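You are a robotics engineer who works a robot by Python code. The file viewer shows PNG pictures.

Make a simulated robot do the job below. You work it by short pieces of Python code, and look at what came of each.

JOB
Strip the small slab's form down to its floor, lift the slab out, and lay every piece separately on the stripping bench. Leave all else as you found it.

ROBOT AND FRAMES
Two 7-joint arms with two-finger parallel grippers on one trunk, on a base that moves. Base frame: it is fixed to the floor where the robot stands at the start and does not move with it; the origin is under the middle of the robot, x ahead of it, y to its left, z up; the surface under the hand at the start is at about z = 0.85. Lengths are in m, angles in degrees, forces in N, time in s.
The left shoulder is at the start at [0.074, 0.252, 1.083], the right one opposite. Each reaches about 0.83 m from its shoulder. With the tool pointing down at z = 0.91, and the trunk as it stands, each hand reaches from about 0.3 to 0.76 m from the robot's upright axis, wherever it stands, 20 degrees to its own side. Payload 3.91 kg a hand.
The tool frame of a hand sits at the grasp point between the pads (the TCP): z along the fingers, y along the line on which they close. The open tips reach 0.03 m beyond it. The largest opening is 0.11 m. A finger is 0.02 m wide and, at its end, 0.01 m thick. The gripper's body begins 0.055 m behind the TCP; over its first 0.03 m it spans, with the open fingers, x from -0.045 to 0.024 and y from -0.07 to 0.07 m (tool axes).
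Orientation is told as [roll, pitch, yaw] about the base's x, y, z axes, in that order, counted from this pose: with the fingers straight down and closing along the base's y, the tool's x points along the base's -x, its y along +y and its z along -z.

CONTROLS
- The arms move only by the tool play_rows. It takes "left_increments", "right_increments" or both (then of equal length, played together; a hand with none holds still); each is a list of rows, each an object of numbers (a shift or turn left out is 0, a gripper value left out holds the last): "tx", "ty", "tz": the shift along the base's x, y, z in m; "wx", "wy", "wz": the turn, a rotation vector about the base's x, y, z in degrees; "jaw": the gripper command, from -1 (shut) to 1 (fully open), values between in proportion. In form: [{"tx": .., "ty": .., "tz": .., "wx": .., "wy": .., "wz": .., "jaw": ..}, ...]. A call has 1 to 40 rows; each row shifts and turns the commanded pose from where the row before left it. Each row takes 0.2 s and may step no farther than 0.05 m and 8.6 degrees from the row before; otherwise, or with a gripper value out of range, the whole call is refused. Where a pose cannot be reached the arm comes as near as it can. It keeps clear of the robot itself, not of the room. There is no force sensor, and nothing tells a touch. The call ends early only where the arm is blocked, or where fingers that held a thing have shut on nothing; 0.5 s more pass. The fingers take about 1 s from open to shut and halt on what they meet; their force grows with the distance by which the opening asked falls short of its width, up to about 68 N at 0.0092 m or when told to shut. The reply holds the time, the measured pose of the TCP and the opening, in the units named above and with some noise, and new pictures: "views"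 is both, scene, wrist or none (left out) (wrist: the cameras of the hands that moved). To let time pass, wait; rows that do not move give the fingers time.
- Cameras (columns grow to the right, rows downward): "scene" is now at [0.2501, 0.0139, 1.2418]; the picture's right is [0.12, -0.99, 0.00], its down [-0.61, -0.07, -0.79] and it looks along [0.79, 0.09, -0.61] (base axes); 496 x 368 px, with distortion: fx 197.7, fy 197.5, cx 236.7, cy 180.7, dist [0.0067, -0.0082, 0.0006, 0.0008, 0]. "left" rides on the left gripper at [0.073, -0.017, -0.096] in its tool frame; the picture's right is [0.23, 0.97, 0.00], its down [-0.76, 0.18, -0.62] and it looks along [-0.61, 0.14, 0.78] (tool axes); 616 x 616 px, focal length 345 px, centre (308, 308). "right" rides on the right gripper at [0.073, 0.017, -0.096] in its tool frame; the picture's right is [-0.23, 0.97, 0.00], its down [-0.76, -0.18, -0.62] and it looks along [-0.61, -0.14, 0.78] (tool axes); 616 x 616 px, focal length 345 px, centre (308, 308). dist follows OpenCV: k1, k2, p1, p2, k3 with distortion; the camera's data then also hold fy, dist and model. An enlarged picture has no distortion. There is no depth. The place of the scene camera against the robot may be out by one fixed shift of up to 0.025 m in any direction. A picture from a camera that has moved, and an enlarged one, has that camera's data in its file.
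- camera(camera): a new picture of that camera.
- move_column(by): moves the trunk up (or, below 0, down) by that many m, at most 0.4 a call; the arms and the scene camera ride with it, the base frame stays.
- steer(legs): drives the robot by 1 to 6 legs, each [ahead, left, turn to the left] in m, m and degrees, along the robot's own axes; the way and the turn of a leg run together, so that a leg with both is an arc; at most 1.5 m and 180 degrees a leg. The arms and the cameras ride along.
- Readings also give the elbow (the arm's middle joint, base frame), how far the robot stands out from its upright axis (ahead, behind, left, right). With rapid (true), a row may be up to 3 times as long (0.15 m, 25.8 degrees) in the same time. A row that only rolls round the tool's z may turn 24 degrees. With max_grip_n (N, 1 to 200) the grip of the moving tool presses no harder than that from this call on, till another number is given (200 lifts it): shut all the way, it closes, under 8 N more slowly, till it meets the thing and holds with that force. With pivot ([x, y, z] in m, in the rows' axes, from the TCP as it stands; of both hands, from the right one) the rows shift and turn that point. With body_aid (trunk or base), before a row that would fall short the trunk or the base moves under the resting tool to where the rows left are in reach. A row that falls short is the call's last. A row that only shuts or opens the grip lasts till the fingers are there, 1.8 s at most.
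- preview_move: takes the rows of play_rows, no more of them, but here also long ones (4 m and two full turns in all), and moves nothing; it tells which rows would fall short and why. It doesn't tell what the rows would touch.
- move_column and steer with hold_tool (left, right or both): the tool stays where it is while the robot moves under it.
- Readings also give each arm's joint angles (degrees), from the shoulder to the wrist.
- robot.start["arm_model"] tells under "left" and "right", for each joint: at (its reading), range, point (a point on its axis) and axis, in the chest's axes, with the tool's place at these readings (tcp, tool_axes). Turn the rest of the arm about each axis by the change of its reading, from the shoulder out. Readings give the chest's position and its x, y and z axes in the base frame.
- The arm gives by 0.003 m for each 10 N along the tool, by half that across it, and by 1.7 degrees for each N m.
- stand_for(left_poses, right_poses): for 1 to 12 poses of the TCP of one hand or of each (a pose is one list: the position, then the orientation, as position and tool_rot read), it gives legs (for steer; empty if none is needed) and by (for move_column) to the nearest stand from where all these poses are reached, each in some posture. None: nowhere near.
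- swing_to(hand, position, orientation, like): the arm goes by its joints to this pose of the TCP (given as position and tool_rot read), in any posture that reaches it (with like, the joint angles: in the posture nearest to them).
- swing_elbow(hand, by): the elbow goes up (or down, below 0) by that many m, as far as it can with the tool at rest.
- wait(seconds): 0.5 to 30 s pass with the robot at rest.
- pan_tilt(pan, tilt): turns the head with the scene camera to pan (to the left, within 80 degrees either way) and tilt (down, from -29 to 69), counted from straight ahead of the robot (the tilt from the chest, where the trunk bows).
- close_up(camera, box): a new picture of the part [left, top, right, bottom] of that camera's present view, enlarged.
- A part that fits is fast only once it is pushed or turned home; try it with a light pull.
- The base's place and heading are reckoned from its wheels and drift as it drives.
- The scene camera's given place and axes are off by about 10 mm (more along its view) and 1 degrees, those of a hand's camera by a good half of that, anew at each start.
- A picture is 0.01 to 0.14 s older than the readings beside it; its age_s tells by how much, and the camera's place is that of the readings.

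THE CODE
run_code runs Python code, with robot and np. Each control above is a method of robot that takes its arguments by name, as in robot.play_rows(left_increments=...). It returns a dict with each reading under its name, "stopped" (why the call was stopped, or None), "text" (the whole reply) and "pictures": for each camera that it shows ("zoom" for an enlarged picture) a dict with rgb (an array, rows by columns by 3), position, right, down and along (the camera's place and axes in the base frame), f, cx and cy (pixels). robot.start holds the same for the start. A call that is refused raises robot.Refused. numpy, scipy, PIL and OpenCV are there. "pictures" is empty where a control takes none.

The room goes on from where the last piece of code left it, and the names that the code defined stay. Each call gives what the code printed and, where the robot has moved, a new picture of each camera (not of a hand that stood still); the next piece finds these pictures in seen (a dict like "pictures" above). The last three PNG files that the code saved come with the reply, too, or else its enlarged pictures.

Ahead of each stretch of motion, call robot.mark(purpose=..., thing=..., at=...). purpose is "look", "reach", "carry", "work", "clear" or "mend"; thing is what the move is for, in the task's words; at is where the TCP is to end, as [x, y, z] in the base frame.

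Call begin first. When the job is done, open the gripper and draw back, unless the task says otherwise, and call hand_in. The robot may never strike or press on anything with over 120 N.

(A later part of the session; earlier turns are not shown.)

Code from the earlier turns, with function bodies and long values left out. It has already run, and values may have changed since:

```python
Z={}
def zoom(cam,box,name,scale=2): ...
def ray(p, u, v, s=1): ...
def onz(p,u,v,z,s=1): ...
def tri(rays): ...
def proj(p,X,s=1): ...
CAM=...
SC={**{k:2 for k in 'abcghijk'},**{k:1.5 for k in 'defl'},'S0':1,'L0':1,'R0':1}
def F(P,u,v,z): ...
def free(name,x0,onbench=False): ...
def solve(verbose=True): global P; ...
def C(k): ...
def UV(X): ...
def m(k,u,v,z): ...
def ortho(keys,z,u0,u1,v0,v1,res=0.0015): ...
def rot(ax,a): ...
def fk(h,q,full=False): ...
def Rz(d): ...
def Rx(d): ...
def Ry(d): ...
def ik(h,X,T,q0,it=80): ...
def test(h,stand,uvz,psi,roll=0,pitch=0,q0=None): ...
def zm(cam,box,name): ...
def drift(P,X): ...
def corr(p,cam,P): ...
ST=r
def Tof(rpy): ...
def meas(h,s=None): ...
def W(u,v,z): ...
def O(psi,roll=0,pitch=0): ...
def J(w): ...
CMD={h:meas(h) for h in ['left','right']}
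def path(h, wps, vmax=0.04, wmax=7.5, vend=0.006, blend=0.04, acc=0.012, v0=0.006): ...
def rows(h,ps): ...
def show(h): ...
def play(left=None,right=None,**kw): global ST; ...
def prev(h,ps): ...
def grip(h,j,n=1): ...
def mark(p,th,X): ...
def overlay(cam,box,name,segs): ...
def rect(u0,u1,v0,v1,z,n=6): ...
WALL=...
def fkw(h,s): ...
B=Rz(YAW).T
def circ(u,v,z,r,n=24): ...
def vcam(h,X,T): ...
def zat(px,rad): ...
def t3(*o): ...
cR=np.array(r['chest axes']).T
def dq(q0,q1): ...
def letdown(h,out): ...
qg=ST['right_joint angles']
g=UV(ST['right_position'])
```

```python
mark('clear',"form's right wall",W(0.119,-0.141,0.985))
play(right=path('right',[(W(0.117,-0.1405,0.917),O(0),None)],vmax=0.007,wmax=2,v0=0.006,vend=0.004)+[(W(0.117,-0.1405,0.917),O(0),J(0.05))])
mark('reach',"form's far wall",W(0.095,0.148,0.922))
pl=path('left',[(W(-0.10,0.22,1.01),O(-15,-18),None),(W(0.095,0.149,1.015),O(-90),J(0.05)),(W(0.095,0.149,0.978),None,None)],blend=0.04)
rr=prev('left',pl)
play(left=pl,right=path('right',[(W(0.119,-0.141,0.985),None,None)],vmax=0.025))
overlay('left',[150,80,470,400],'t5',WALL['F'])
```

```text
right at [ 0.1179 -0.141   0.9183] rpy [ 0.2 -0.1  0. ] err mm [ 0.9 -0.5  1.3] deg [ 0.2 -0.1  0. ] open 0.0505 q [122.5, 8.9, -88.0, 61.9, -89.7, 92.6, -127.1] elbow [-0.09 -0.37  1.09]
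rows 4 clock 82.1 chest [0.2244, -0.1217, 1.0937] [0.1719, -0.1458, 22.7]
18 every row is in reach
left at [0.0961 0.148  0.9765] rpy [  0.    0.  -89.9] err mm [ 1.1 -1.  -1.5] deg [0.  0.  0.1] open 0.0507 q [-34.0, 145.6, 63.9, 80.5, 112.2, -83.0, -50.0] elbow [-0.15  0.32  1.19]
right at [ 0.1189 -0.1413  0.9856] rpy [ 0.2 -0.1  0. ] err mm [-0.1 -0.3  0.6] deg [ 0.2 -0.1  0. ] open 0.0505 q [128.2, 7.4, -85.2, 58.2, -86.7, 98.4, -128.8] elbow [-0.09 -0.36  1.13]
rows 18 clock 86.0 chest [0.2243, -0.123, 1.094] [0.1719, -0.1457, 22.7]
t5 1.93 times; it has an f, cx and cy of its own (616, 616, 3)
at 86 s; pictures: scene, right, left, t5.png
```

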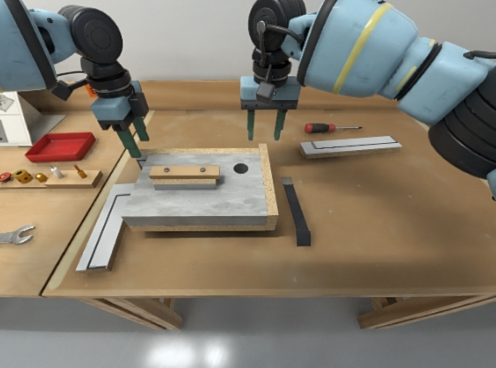

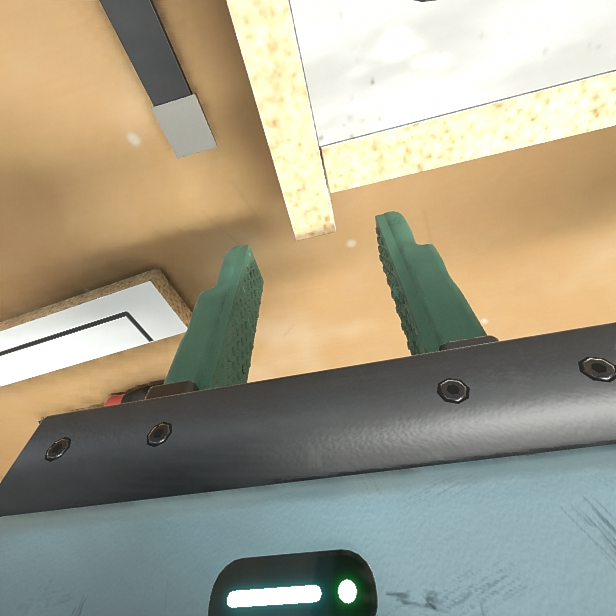

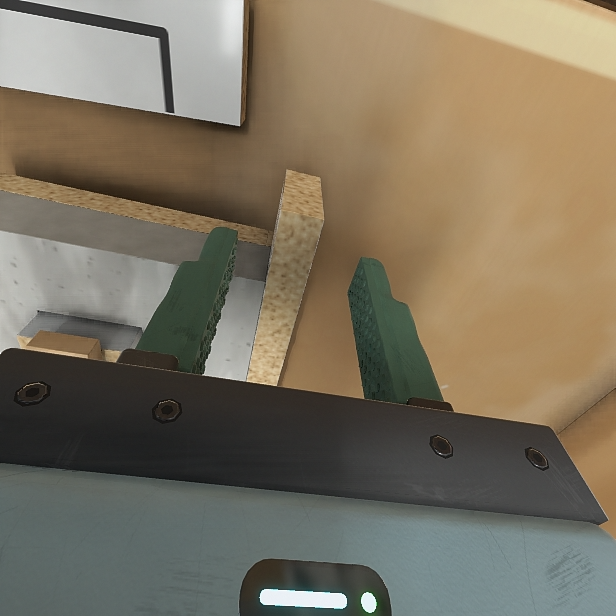

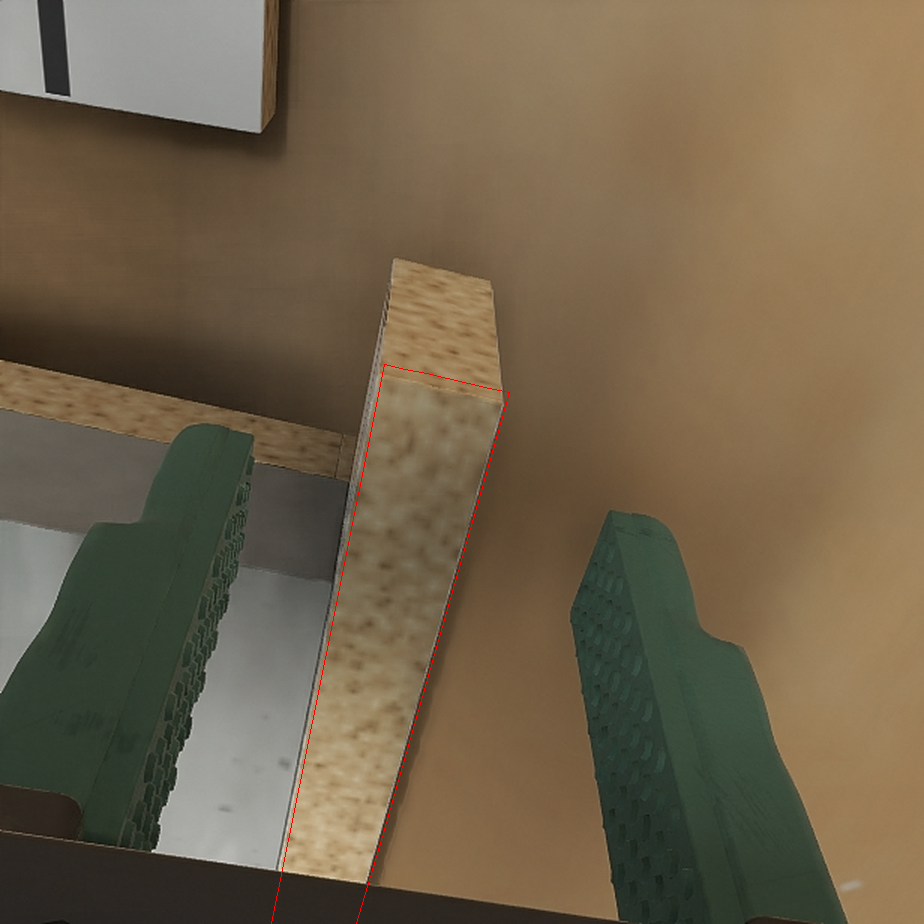

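```python
for uu,vv in [(0.26,0.15),(0.245,0.15),(0.23,0.15),(0.245,0.2)]:
    pl=path('left',[(W(0.095,0.149,0.923),None,None),(W(0.12,0.149,0.923),None,None),(W(uu-0.005,vv,0.92),O(-90,30),None),(W(uu,vv,0.89),O(-90,35),None)],blend=0.005)
    prev('left',pl)
def ikw(h,X,T,q0):
    cRr=np.array(ST['chest axes']).T;cp=np.array(ST['chest position'])
    q,e,mg=ik(h,cRr.T@(X-cp),cRr.T@T,q0);return q.round(),round(e,4),round(mg),UV(cp+cRr@fk(h,q,True)[2][3]).round(2)
for q0 in [ST['left_joint angles'],[146,34,-116,80,112,-83,-50]]:
    print(ikw('left',W(0.115,0.149,0.923),O(-90),q0));print(ikw('left',W(0.25,0.15,0.89),O(-90,35),q0))
```

```text
10 left hand would fall short: row 5, 6, 7, 8 (row 5: joint 2 at its end (1 is at the shoulder); short by 0.027 m and 6.0 degrees; another posture of the arm reaches the last pose; with body_aid the robot looks for a place from which the rows are in reach)
10 left hand would fall short: row 5, 6, 7 (row 5: joint 2 at its end (1 is at the shoulder); short by 0.004 m and 1.0 degrees; another posture of the arm reaches the last pose; with body_aid the robot looks for a place from which the rows are in reach)
10 every row is in reach
10 every row is in reach
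(array([-44., 146.,  70.,  76., 105., -82., -51.]), np.float64(0.0), 1, array([-0.14,  0.32,  1.15]))
(array([-53., 147.,  72.,  67.,  75., -51., -43.]), np.float64(0.0321), 0, array([-0.13,  0.31,  1.1 ]))
(array([128.,  36., -97.,  76.,  96., -89., -49.]), np.float64(0.0), 26, array([-0.14,  0.33,  1.12]))
(array([117.,  32., -90.,  67.,  65., -59., -47.]), np.float64(0.0), 53, array([-0.13,  0.3 ,  1.06]))
at 86 s; pictures: scene
```

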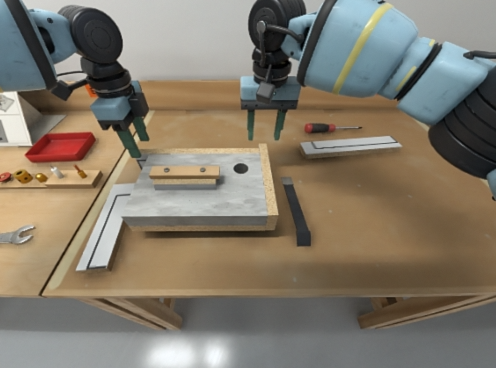

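```python
play(left=path('left',[(W(0.0945,0.151,0.921),None,None)],vmax=0.025)+[(W(0.0945,0.151,0.921),O(-90),-1)])
qg=ST['left_joint angles'];g=UV(ST['left_position'])
mark('work',"form's far wall",W(g[0]+0.018,g[1],g[2]))
play(left=[(W(g[0]+d/1000,g[1],g[2]),O(-90),-1) for d in [3,6.5,9.5,12,14,15.5,16.5,17.3,18]])
def dql(q0,q1): return (B@cR@(fk('left',q1)[0]-fk('left',q0)[0])*1000).round(1)
print(dql(qg,ST['left_joint angles']))
```

```text
left at [0.0938 0.1499 0.9193] rpy [  0.    0.  -89.9] err mm [-0.7 -1.1 -1.7] deg [0.  0.  0.1] open 0.0186 q [-38.5, 144.9, 61.4, 82.8, 109.2, -76.7, -48.7] elbow [-0.15  0.33  1.17]
rows 5 clock 87.9 chest [0.2242, -0.1231, 1.094] [0.1719, -0.1457, 22.7]
left at [0.1119 0.1494 0.918 ] rpy [ -0.1   0.5 -90. ] err mm [ 0.1 -0.4 -1.3] deg [0.5 0.1 0. ] open 0.0186 q [-40.6, 147.1, 63.5, 77.3, 108.6, -78.5, -50.9] elbow [-0.14  0.31  1.16]
rows 9 clock 90.2 chest [0.2236, -0.1224, 1.0927] [0.1719, -0.1457, 22.7]
[18.  -0.9  1.7]
at 90 s; pictures: scene, left
```

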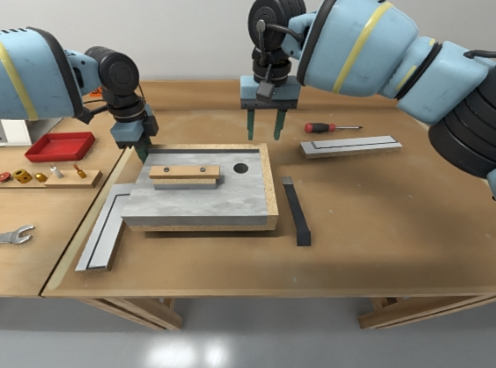

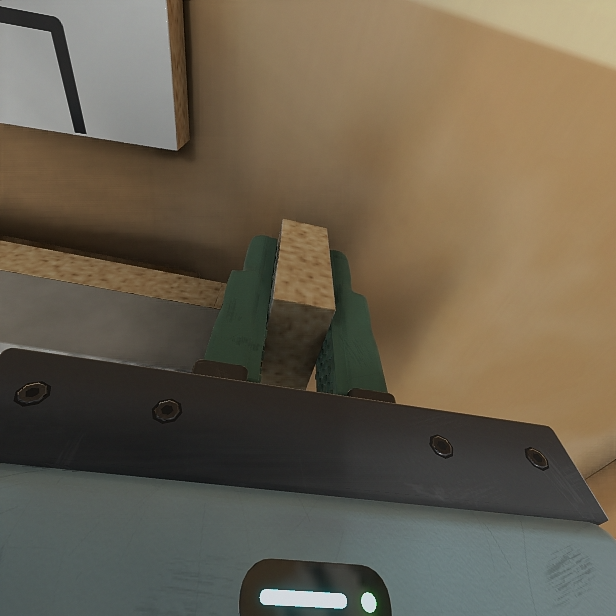

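```python
mark('carry',"form's far wall",W(0.24,0.2,0.889))
pl=path('left',[(W(0.16,0.18,0.925),O(-90,14),None),(W(0.236,0.2,0.915),O(-90,33),None),(W(0.24,0.2,0.889),O(-90,35),None)],vmax=0.03,wmax=6,blend=0.03,vend=0.004)
rr=prev('left',pl)
if 'every row' in rr['text'] and play(left=pl):
    zm('scene',[90,90,270,220],'u1')
    pl=letdown('left',(-1,0))
    rr=prev('left',pl)
    if 'every row' in rr['text']:
        mark('clear',"form's far wall",pl[-1][0])
        play(left=pl)
        zm('scene',[90,90,270,220],'u2')
```

```text
9 every row is in reach
left at [0.2415 0.1994 0.8882] rpy [ 34.9   0.3 -89.9] err mm [ 1.5 -0.6 -0.8] deg [0.3 0.1 0.1] open 0.0186 q [-47.3, 145.6, 60.8, 70.0, 82.5, -44.6, -45.9] elbow [-0.14  0.32  1.13]
rows 9 clock 92.3 chest [0.2229, -0.1226, 1.0932] [0.1719, -0.1457, 22.7]
u1 2.75 times; it has an f, cx and cy of its own (369, 496, 3)
10 every row is in reach
left at [0.1842 0.1994 0.9405] rpy [ 34.9  -0.1 -89.9] err mm [-0.2 -0.6  0. ] deg [-0.1  0.1  0.1] open 0.0599 q [-37.8, 136.9, 59.7, 88.2, 78.6, -50.7, -37.9] elbow [-0.18  0.37  1.16]
rows 10 clock 94.9 chest [0.2225, -0.1229, 1.0935] [0.1719, -0.1457, 22.7]
u2 2.75 times; it has an f, cx and cy of its own (369, 496, 3)
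at 95 s; pictures: scene, left, u1.png, u2.png
```

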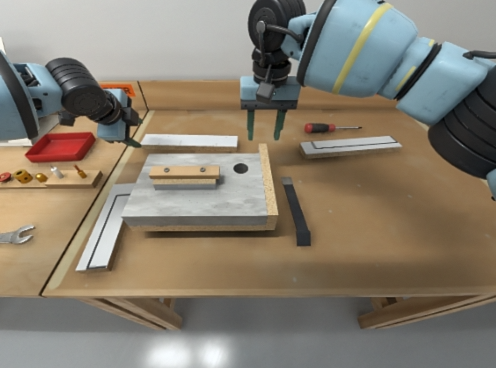

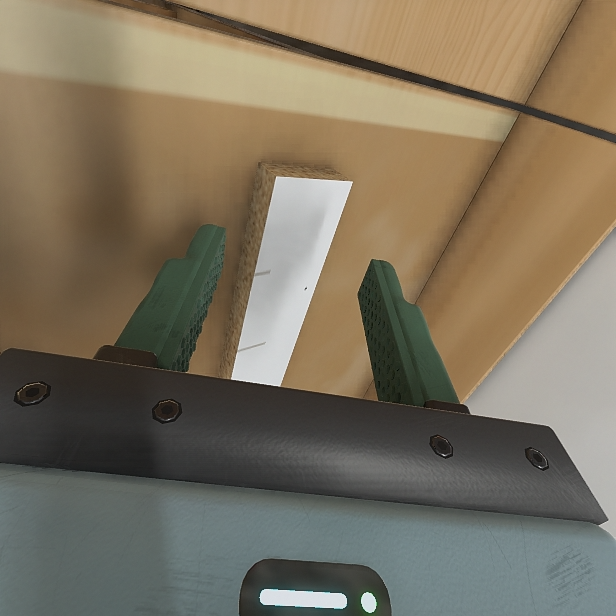

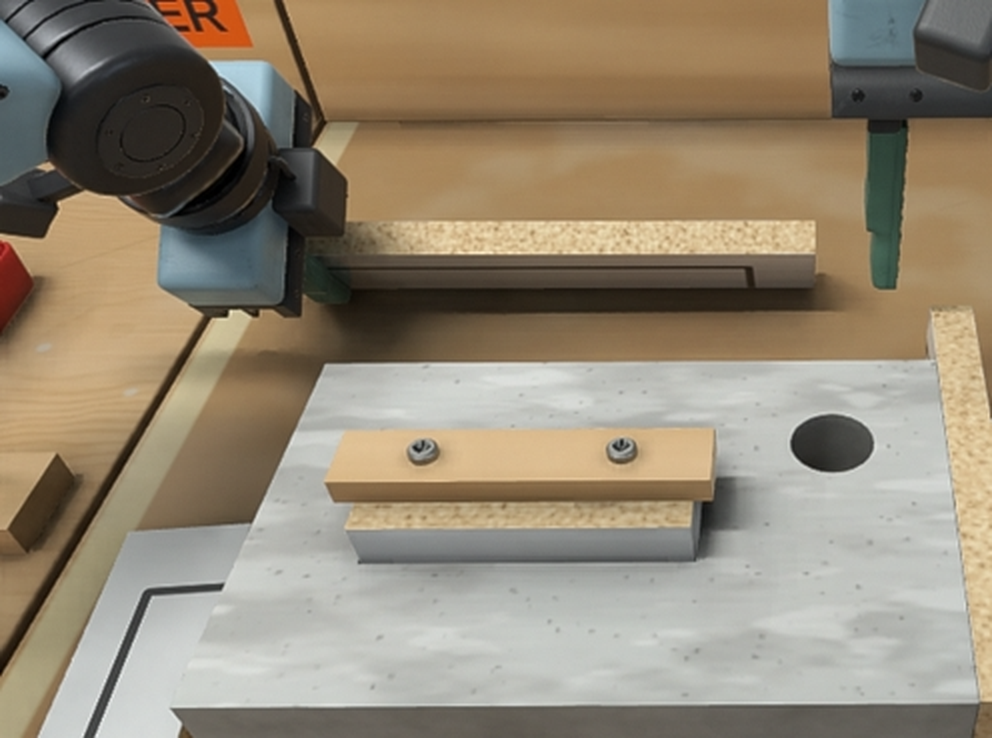

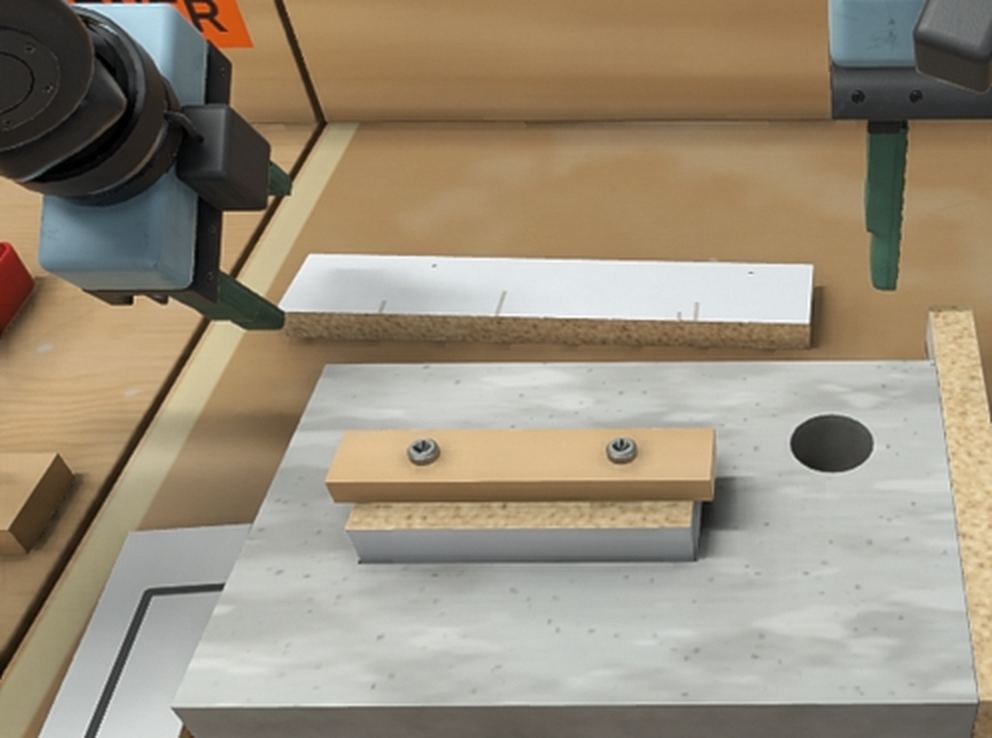

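```python
mark('reach',"form's right wall",W(0.104,-0.141,0.921))
play(right=path('right',[(W(0.105,-0.141,0.96),None,None),(W(0.104,-0.141,0.921),None,None)],vmax=0.025)+[(W(0.104,-0.141,0.921),O(0),-1)])
qg=ST['right_joint angles'];g=UV(ST['right_position'])
mark('work',"form's right wall",W(g[0],g[1]-0.019,g[2]))
play(right=[(W(g[0],g[1]-d/1000,g[2]),O(0),-1) for d in [3,6.5,10,13,15,16.5,17.7,18.7,19.5]])
print(dq(qg,ST['right_joint angles']))
```

```text
right at [ 0.1056 -0.1397  0.9212] rpy [ 0.2 -0.1  0. ] err mm [1.6 1.3 0.2] deg [ 0.2 -0.1  0. ] open 0.0183 q [122.5, 10.5, -87.4, 66.2, -89.7, 93.1, -124.3] elbow [-0.09 -0.38  1.1 ]
rows 6 clock 97.0 chest [0.2226, -0.1227, 1.0935] [0.1719, -0.1457, 22.7]
right at [ 0.1056 -0.1399  0.9212] rpy [ 0.1  0.  -0.2] err mm [ 0.  19.3  0. ] deg [ 0.1 -0.  -0.2] open 0.0182 q [123.4, 11.3, -88.8, 67.1, -88.4, 92.1, -124.1] elbow [-0.1  -0.38  1.1 ]
rows 9 clock 98.9 chest [0.2231, -0.1187, 1.0934] [0.1719, -0.1456, 22.7]
[-0.5 -3.5  1. ]
at 99 s; pictures: scene, right, left
```

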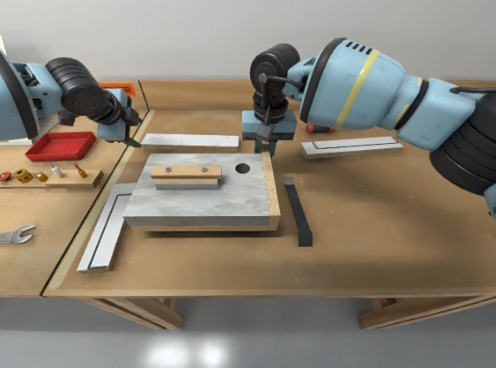

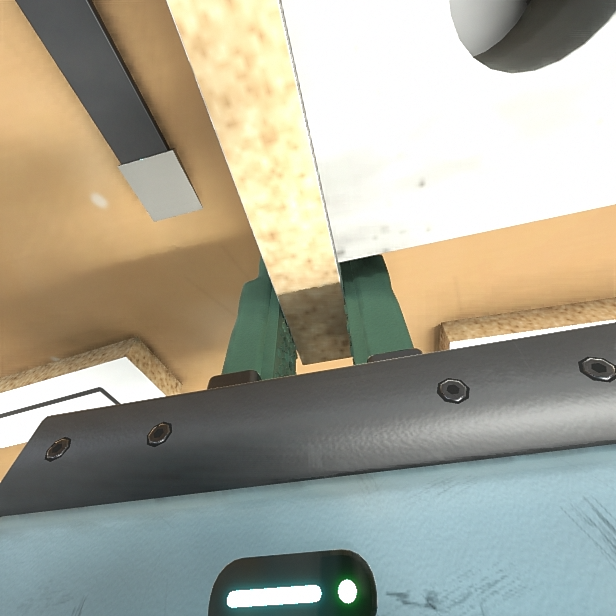

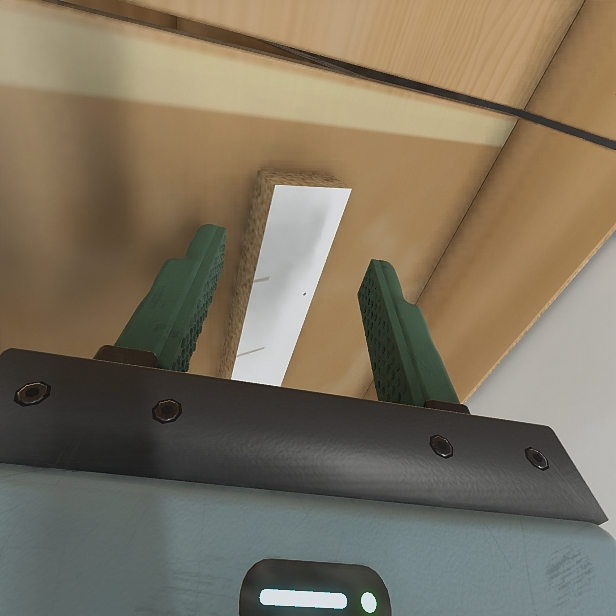

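```python
import os
print(sorted(f for f in os.listdir('.') if f.endswith('.png')))
Z['Sload']=seen['scene'];CAM['Sload']='scene';SC['Sload']=1
zm('scene',[235,185,315,250],'y1');zm('right',[230,200,410,380],'y2');
```

```text
['a.png', 'b.png', 'c.png', 'd.png', 'e.png', 'f.png', 'g.png', 'h.png', 'i.png', 'j.png', 'k.png', 'l.png', 'm.png', 'n.png', 'o.png', 'p.png', 'pr.png', 'q.png', 'r.png', 's.png', 'scr.png', 'sd.png', 't.png', 't4.png', 't5.png', 'u0.png', 'u1.png', 'u2.png', 'u3.png', 'v.png', 'w.png', 'x1.png', 'x2.png', 'x3.png', 'y1.png', 'y2.png']
y1 5.68 times; it has an f, cx and cy of its own (369, 496, 3)
y2 3.42 times; it has an f, cx and cy of its own (616, 616, 3)
at 99 s; pictures: y1.png, y2.png
```

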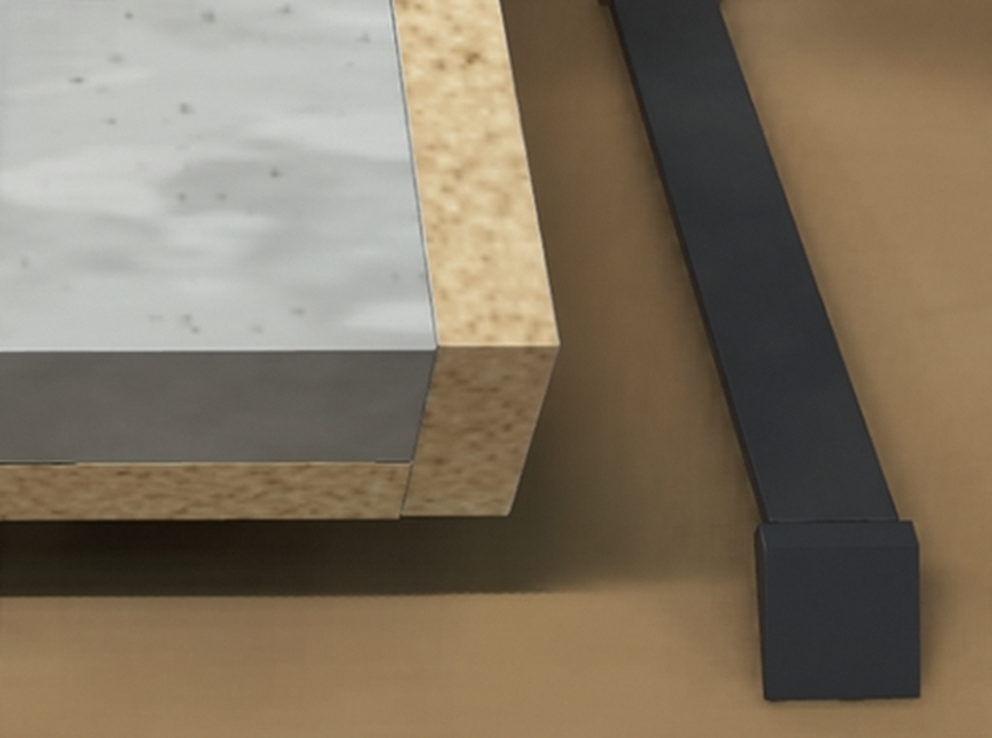

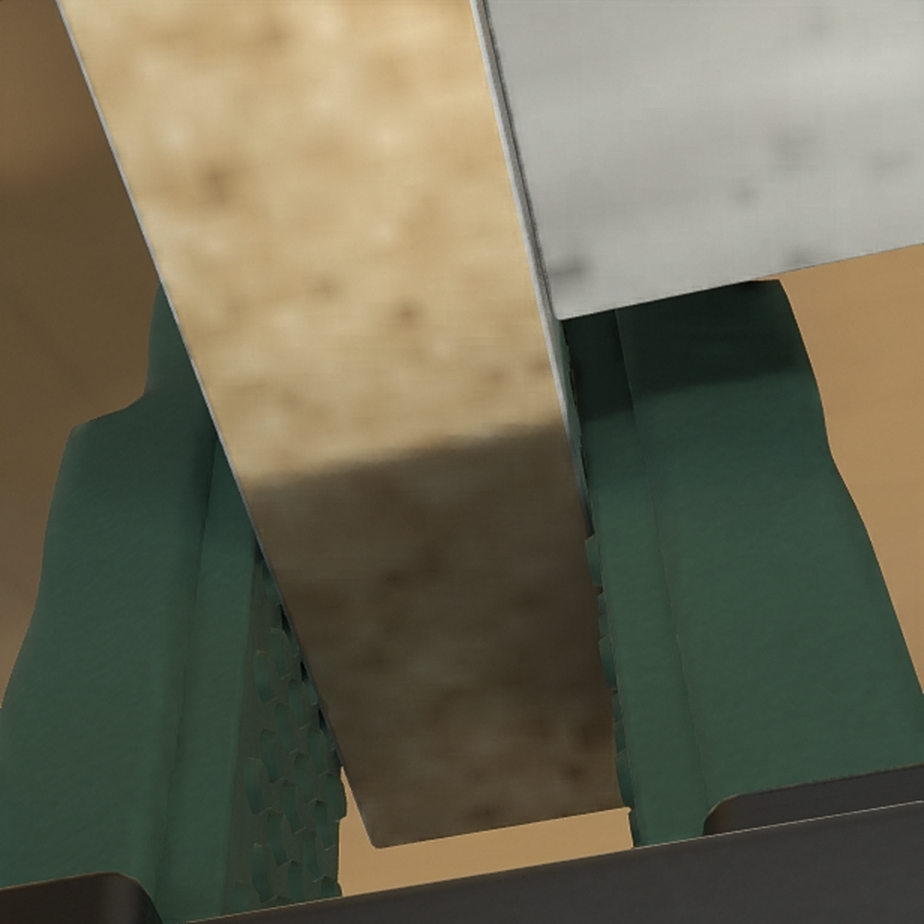

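```python
zm('scene',[140,150,220,210],'g1')
play(right=[(W(g[0],g[1]-d/1000,g[2]),O(0),-1) for d in [20.7,21.9,23,24,24.8,25.5]])
print(dq(qg,ST['right_joint angles']))
zm('scene',[140,150,220,210],'g2');
```

```text
g1 6.14 times; it has an f, cx and cy of its own (369, 496, 3)
right at [ 0.1069 -0.1639  0.9229] rpy [-0.  -0.1  0. ] err mm [1.3 1.3 1.7] deg [ 0.  -0.1  0. ] open 0.0182 q [123.4, 14.0, -88.7, 68.8, -88.5, 92.5, -125.3] elbow [-0.1 -0.4  1.1]
rows 6 clock 100.7 chest [0.2247, -0.1226, 1.0936] [0.1719, -0.1458, 22.7]
[  1.2 -23.4   1.7]
g2 6.14 times; it has an f, cx and cy of its own (369, 496, 3)
at 101 s; pictures: scene, right, left, g1.png, g2.png
```

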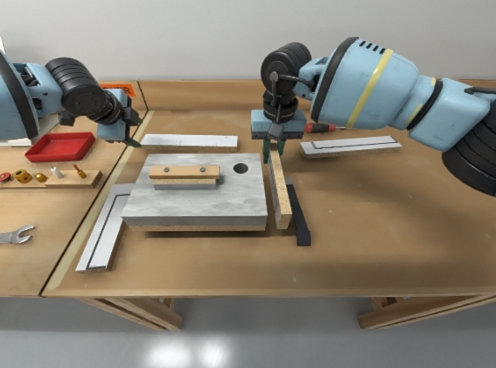

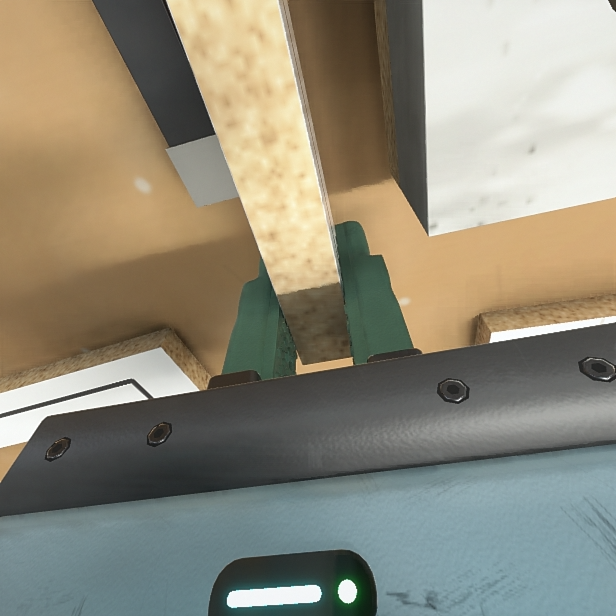

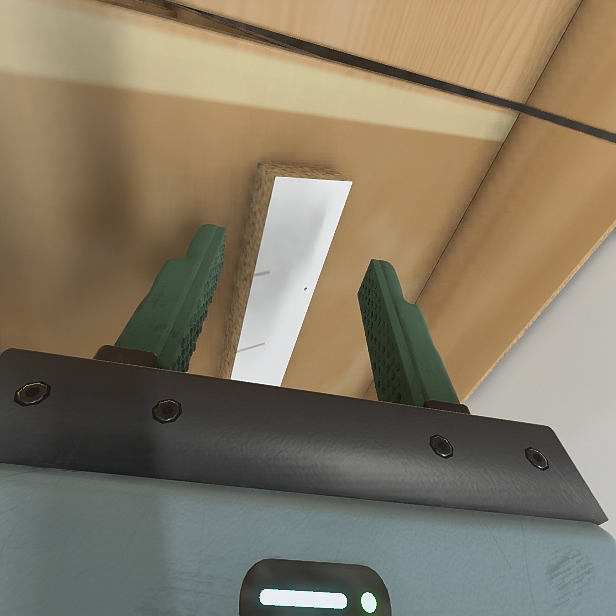

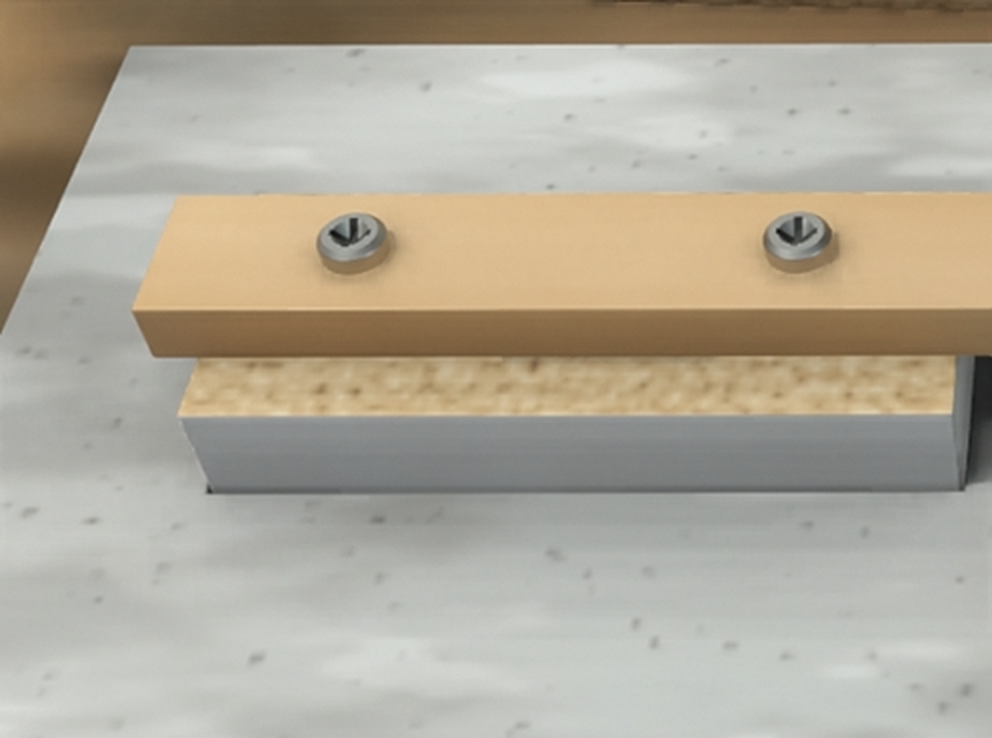

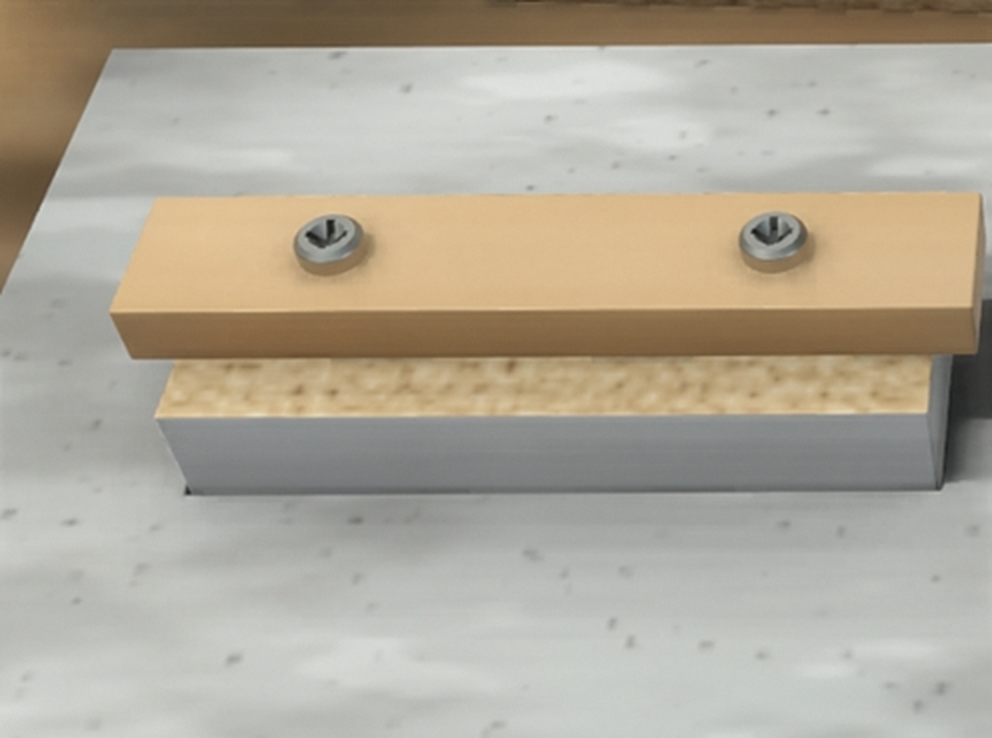

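```python
print([m('Sload',*p,0.869) for p in [(301,143),(307,154),(403,146),(391,136)]])
mark('carry',"form's right wall",W(0.107,-0.50,0.891))
pr_=path('right',[(W(0.107,-0.24,0.955),O(-8),None),(W(0.104,-0.495,0.95),O(-86,28),None),(W(0.107,-0.50,0.8895),O(-90,35,-0.3),None)],blend=0.05,vend=0.004)
rr=prev('right',pr_)
if 'every row' in rr['text'] and play(right=pr_):
    pr_=letdown('right',(-1,0))
    rr=prev('right',pr_)
    if 'every row' in rr['text']:
        mark('clear',"form's right wall",pr_[-1][0])
        play(right=pr_)
        zm('scene',[280,100,460,240],'u2')
```

```text
[array([ 0.2118, -0.2645,  0.869 ]), array([ 0.1608, -0.2703,  0.869 ]), array([ 0.1951, -0.5602,  0.869 ]), array([ 0.245, -0.551,  0.869])]
18 every row is in reach
right at [ 0.1079 -0.4987  0.89  ] rpy [ 34.9  -0.3 -90.1] err mm [0.9 1.3 0.5] deg [ 0.   0.1 -0.1] open 0.0182 q [113.2, 67.8, -86.5, 101.5, -115.6, 58.9, -49.8] elbow [-0.27 -0.64  1.07]
rows 18 clock 104.8 chest [0.2248, -0.1228, 1.0937] [0.1719, -0.1457, 22.7]
10 every row is in reach
right at [ 0.0526 -0.4983  0.941 ] rpy [ 35.1  -0.2 -90.1] err mm [1.2 1.7 0. ] deg [ 0.1 -0.1 -0.1] open 0.0594 q [115.9, 76.1, -81.8, 114.2, -112.6, 66.5, -47.9] elbow [-0.32 -0.66  1.08]
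rows 10 clock 107.5 chest [0.2246, -0.1228, 1.0937] [0.1719, -0.1457, 22.7]
u2 2.62 times; it has an f, cx and cy of its own (369, 496, 3)
at 108 s; pictures: scene, right, u2.png
```

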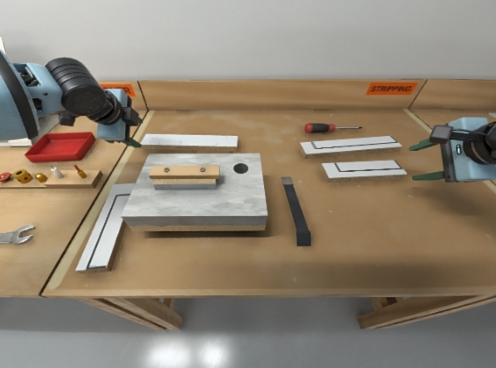

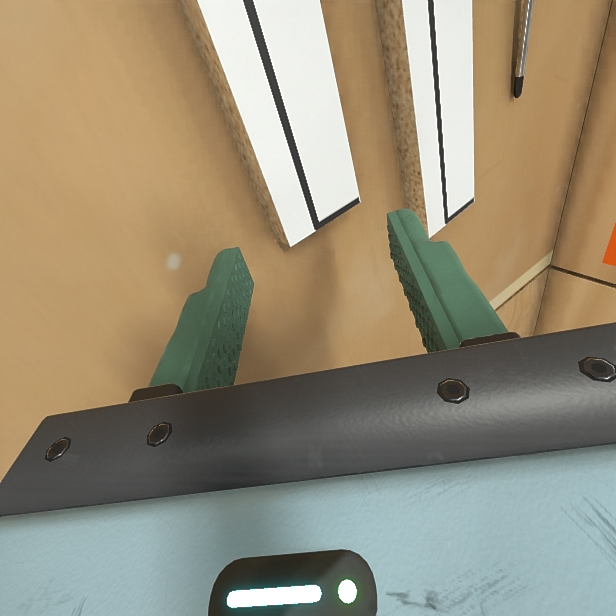

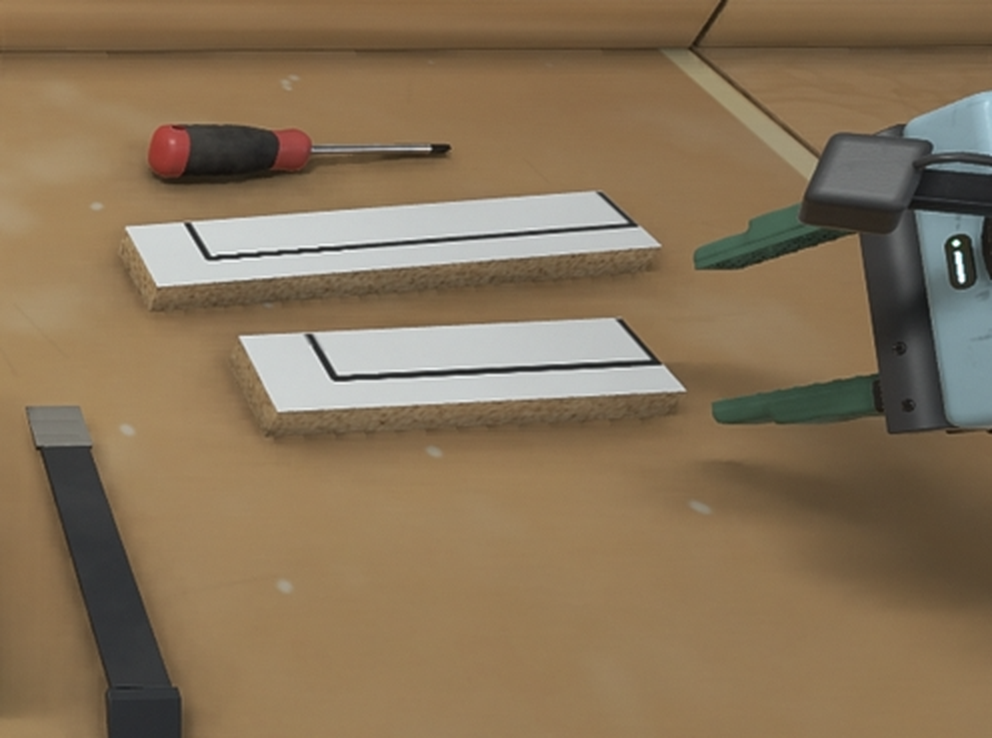

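```python
pr_=path('right',[(W(0.045,-0.45,1.0),O(-90,25,5),None),(W(-0.0005,-0.055,1.03),O(-90,0,25),J(0.074)),(W(-0.0005,-0.031,0.985),None,None)],blend=0.04,v0=0.012)
pl=path('left',[(W(0.165,0.195,1.02),O(-90,22,-8),None),(W(-0.0005,0.10,1.035),O(-90,0,-25),J(0.074)),(W(-0.0005,0.079,0.985),None,None)],blend=0.04,vmax=0.028)
a1=prev('right',pr_);a2=prev('left',pl)
N=max(len(pl),len(pr_))
rr=robot.preview_move(left_increments=rows('left',pl+[pl[-1]]*(N-len(pl))),right_increments=rows('right',pr_+[pr_[-1]]*(N-len(pr_))));print(rr['text'])
if 'every row' in rr['text']:
    mark('reach',"block-out",W(0,-0.029,0.972))
    play(left=pl,right=pr_)
    zm('scene',[110,100,290,235],'u2')
```

```text
17 every row is in reach
14 every row is in reach
every row is in reach
left at [0.0002 0.0801 0.9843] rpy [  0.3 -24.7 -90. ] err mm [ 0.7  1.1 -0.7] deg [ 0.3 -0.3  0.2] open 0.0727 q [-35.3, 130.5, 72.0, 106.8, 119.9, -66.2, -39.3] elbow [-0.2   0.39  1.17]
right at [ 0.0016 -0.0301  0.984 ] rpy [ -0.1  25.1 -90.3] err mm [ 2.1  0.9 -1. ] deg [ 0.1  0.1 -0.2] open 0.0735 q [122.7, 13.9, -79.7, 90.7, -82.6, 76.2, -12.8] elbow [-0.09 -0.4   1.1 ]
rows 17 clock 111.3 chest [0.2247, -0.1227, 1.0937] [0.1719, -0.1457, 22.7]
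u2 2.73 times; it has an f, cx and cy of its own (369, 496, 3)
at 111 s; pictures: scene, right, left, u2.png
```

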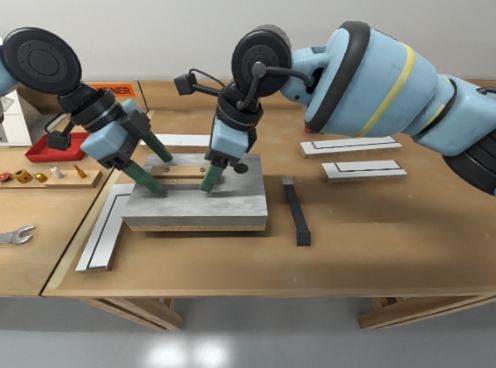

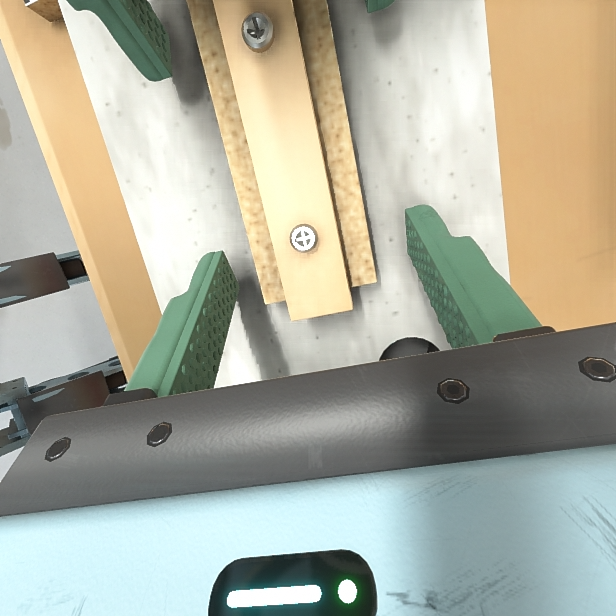

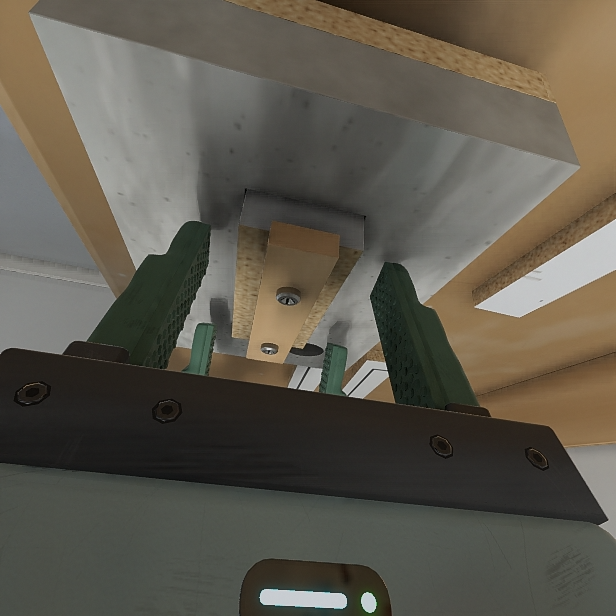

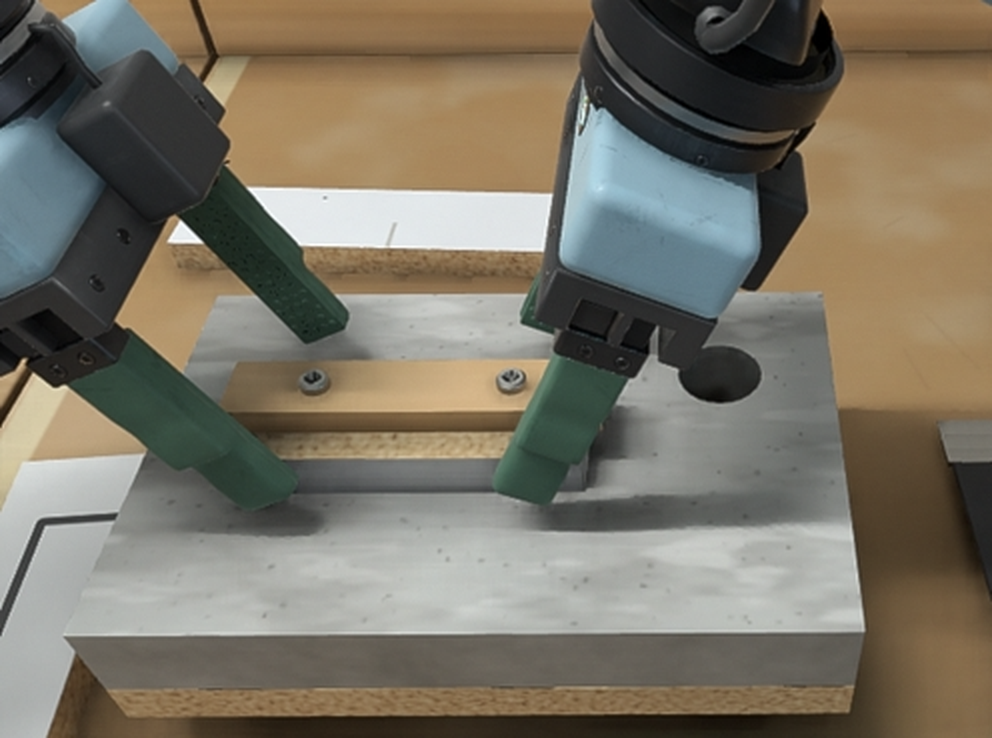

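```python
pl=path('left',[(W(-0.0008,0.076,0.9725),None,None)],vmax=0.008);pr_=path('right',[(W(-0.0015,-0.028,0.9725),None,None)],vmax=0.008)
play(left=pl+[(pl[-1][0],pl[-1][1],-1)],right=pr_+[(pr_[-1][0],pr_[-1][1],-1)])
G={h:meas(h)[0] for h in ['left','right']};QG={h:ST[h+'_joint angles'] for h in G}
def up(ds): return {h:[(G[h]+[0,0,d/1000],CMD[h][1],-1) for d in ds] for h in G}
mark('work',"block-out",G['right']+[0,0,0.05])
play(**up([3,6.5,9.5,12,14]))
print(dql(QG['left'],ST['left_joint angles']),dq(QG['right'],ST['right_joint angles']))
zm('scene',[110,100,290,235],'u2');
```

```text
left at [-0.0011  0.0752  0.9712] rpy [  0.3 -25.3 -90.2] err mm [-0.3 -0.8 -1.3] deg [-0.3 -0.3 -0. ] open 0.0494 q [-36.4, 130.6, 71.2, 107.5, 119.0, -64.2, -39.1] elbow [-0.2   0.39  1.17]
right at [-0.0011 -0.0282  0.9719] rpy [ -0.1  25.2 -90.4] err mm [ 0.4 -0.2 -0.6] deg [ 0.2  0.1 -0.3] open 0.0497 q [121.7, 14.0, -80.3, 91.5, -83.6, 75.2, -12.3] elbow [-0.09 -0.4   1.09]
rows 3 clock 113.3 chest [0.2246, -0.1228, 1.0937] [0.1719, -0.1457, 22.7]
left at [-0.001   0.0749  0.9715] rpy [  0.  -24.5 -90.1] err mm [  0.1  -0.4 -13.7] deg [ 0.5 -0.  -0.1] open 0.0494 q [-35.7, 131.0, 70.9, 107.8, 118.8, -64.6, -38.4] elbow [-0.2   0.39  1.17]
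right at [-0.001  -0.0278  0.9722] rpy [ -0.2  24.2 -90.5] err mm [  0.1   0.4 -13.7] deg [-0.8  0.2 -0.4] open 0.0497 q [122.1, 13.6, -80.4, 91.5, -83.6, 76.0, -11.9] elbow [-0.1  -0.4   1.09]
rows 5 clock 114.5 chest [0.2262, -0.1212, 1.0929] [0.1719, -0.1457, 22.7]
[-1.7 -1.1  2. ] [-2.1  0.4  1.1]
u2 2.73 times; it has an f, cx and cy of its own (369, 496, 3)
at 115 s; pictures: scene, right, left, u2.png
```

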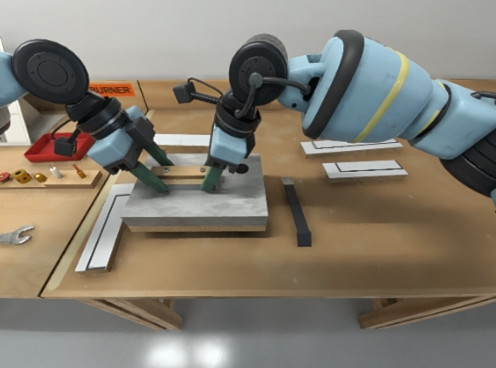

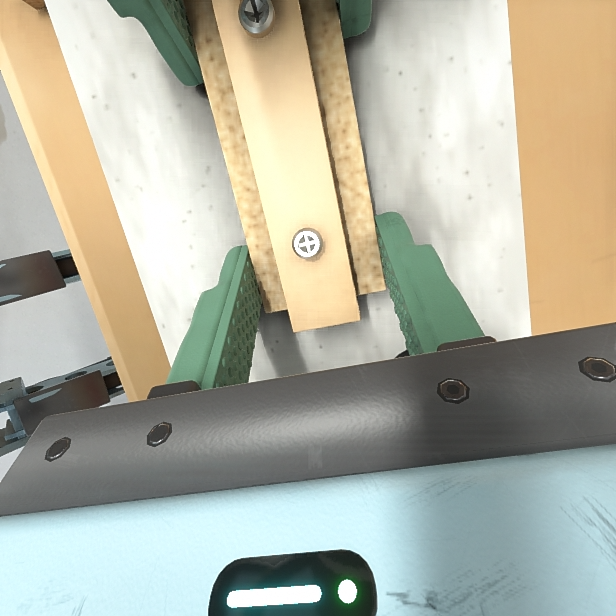

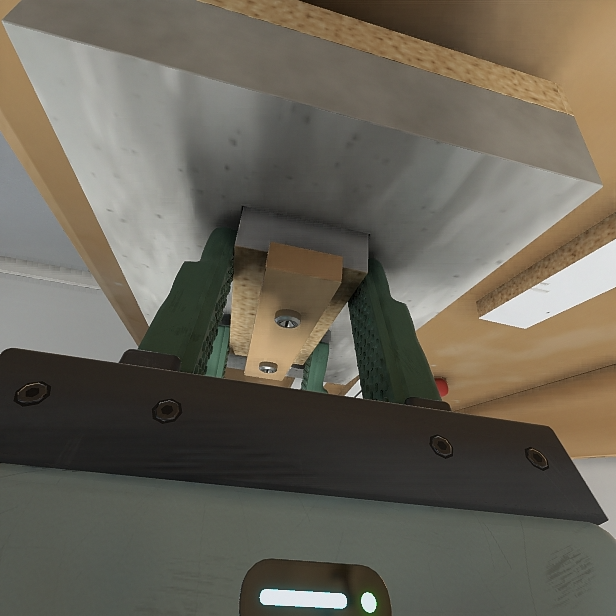

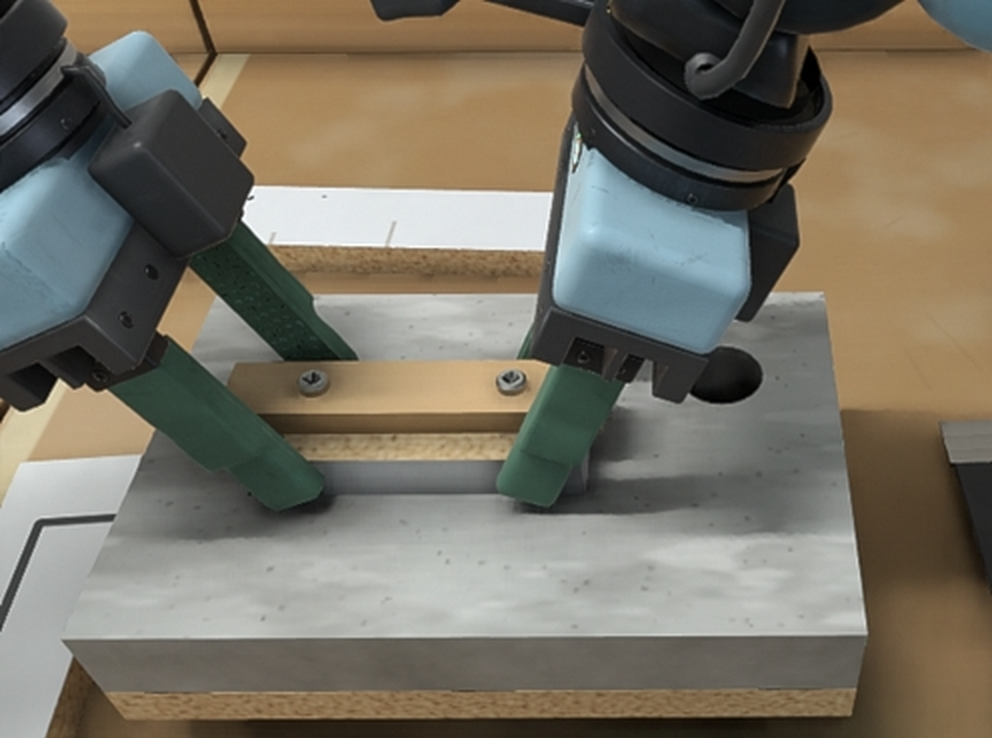

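```python
zm('scene',[120,190,280,310],'g1')
play(**up([14.8,15.6,16.3,17,17.5]))
print(dql(QG['left'],ST['left_joint angles']),dq(QG['right'],ST['right_joint angles']))
zm('scene',[120,190,280,310],'g2')
zm('scene',[110,100,290,235],'u3');
```

```text
g1 3.07 times; it has an f, cx and cy of its own (369, 496, 3)
left at [-0.001   0.0748  0.9716] rpy [  0. -24. -90.] err mm [  0.1  -0.5 -17.1] deg [1. 0. 0.] open 0.0494 q [-35.5, 131.2, 70.8, 107.9, 118.7, -64.9, -38.1] elbow [-0.2   0.39  1.17]
right at [-0.001  -0.0277  0.9723] rpy [ -0.3  23.7 -90.2] err mm [  0.1   0.5 -17.1] deg [-1.3  0.3 -0. ] open 0.0497 q [122.3, 13.5, -80.5, 91.5, -83.5, 76.4, -11.8] elbow [-0.09 -0.39  1.1 ]
rows 5 clock 115.6 chest [0.2247, -0.1191, 1.0935] [0.1719, -0.1457, 22.7]
[-2.7 -1.4  2.1] [-2.9 -0.2  1.4]
g2 3.07 times; it has an f, cx and cy of its own (369, 496, 3)
u3 2.73 times; it has an f, cx and cy of its own (369, 496, 3)
at 116 s; pictures: scene, g1.png, g2.png, u3.png
```

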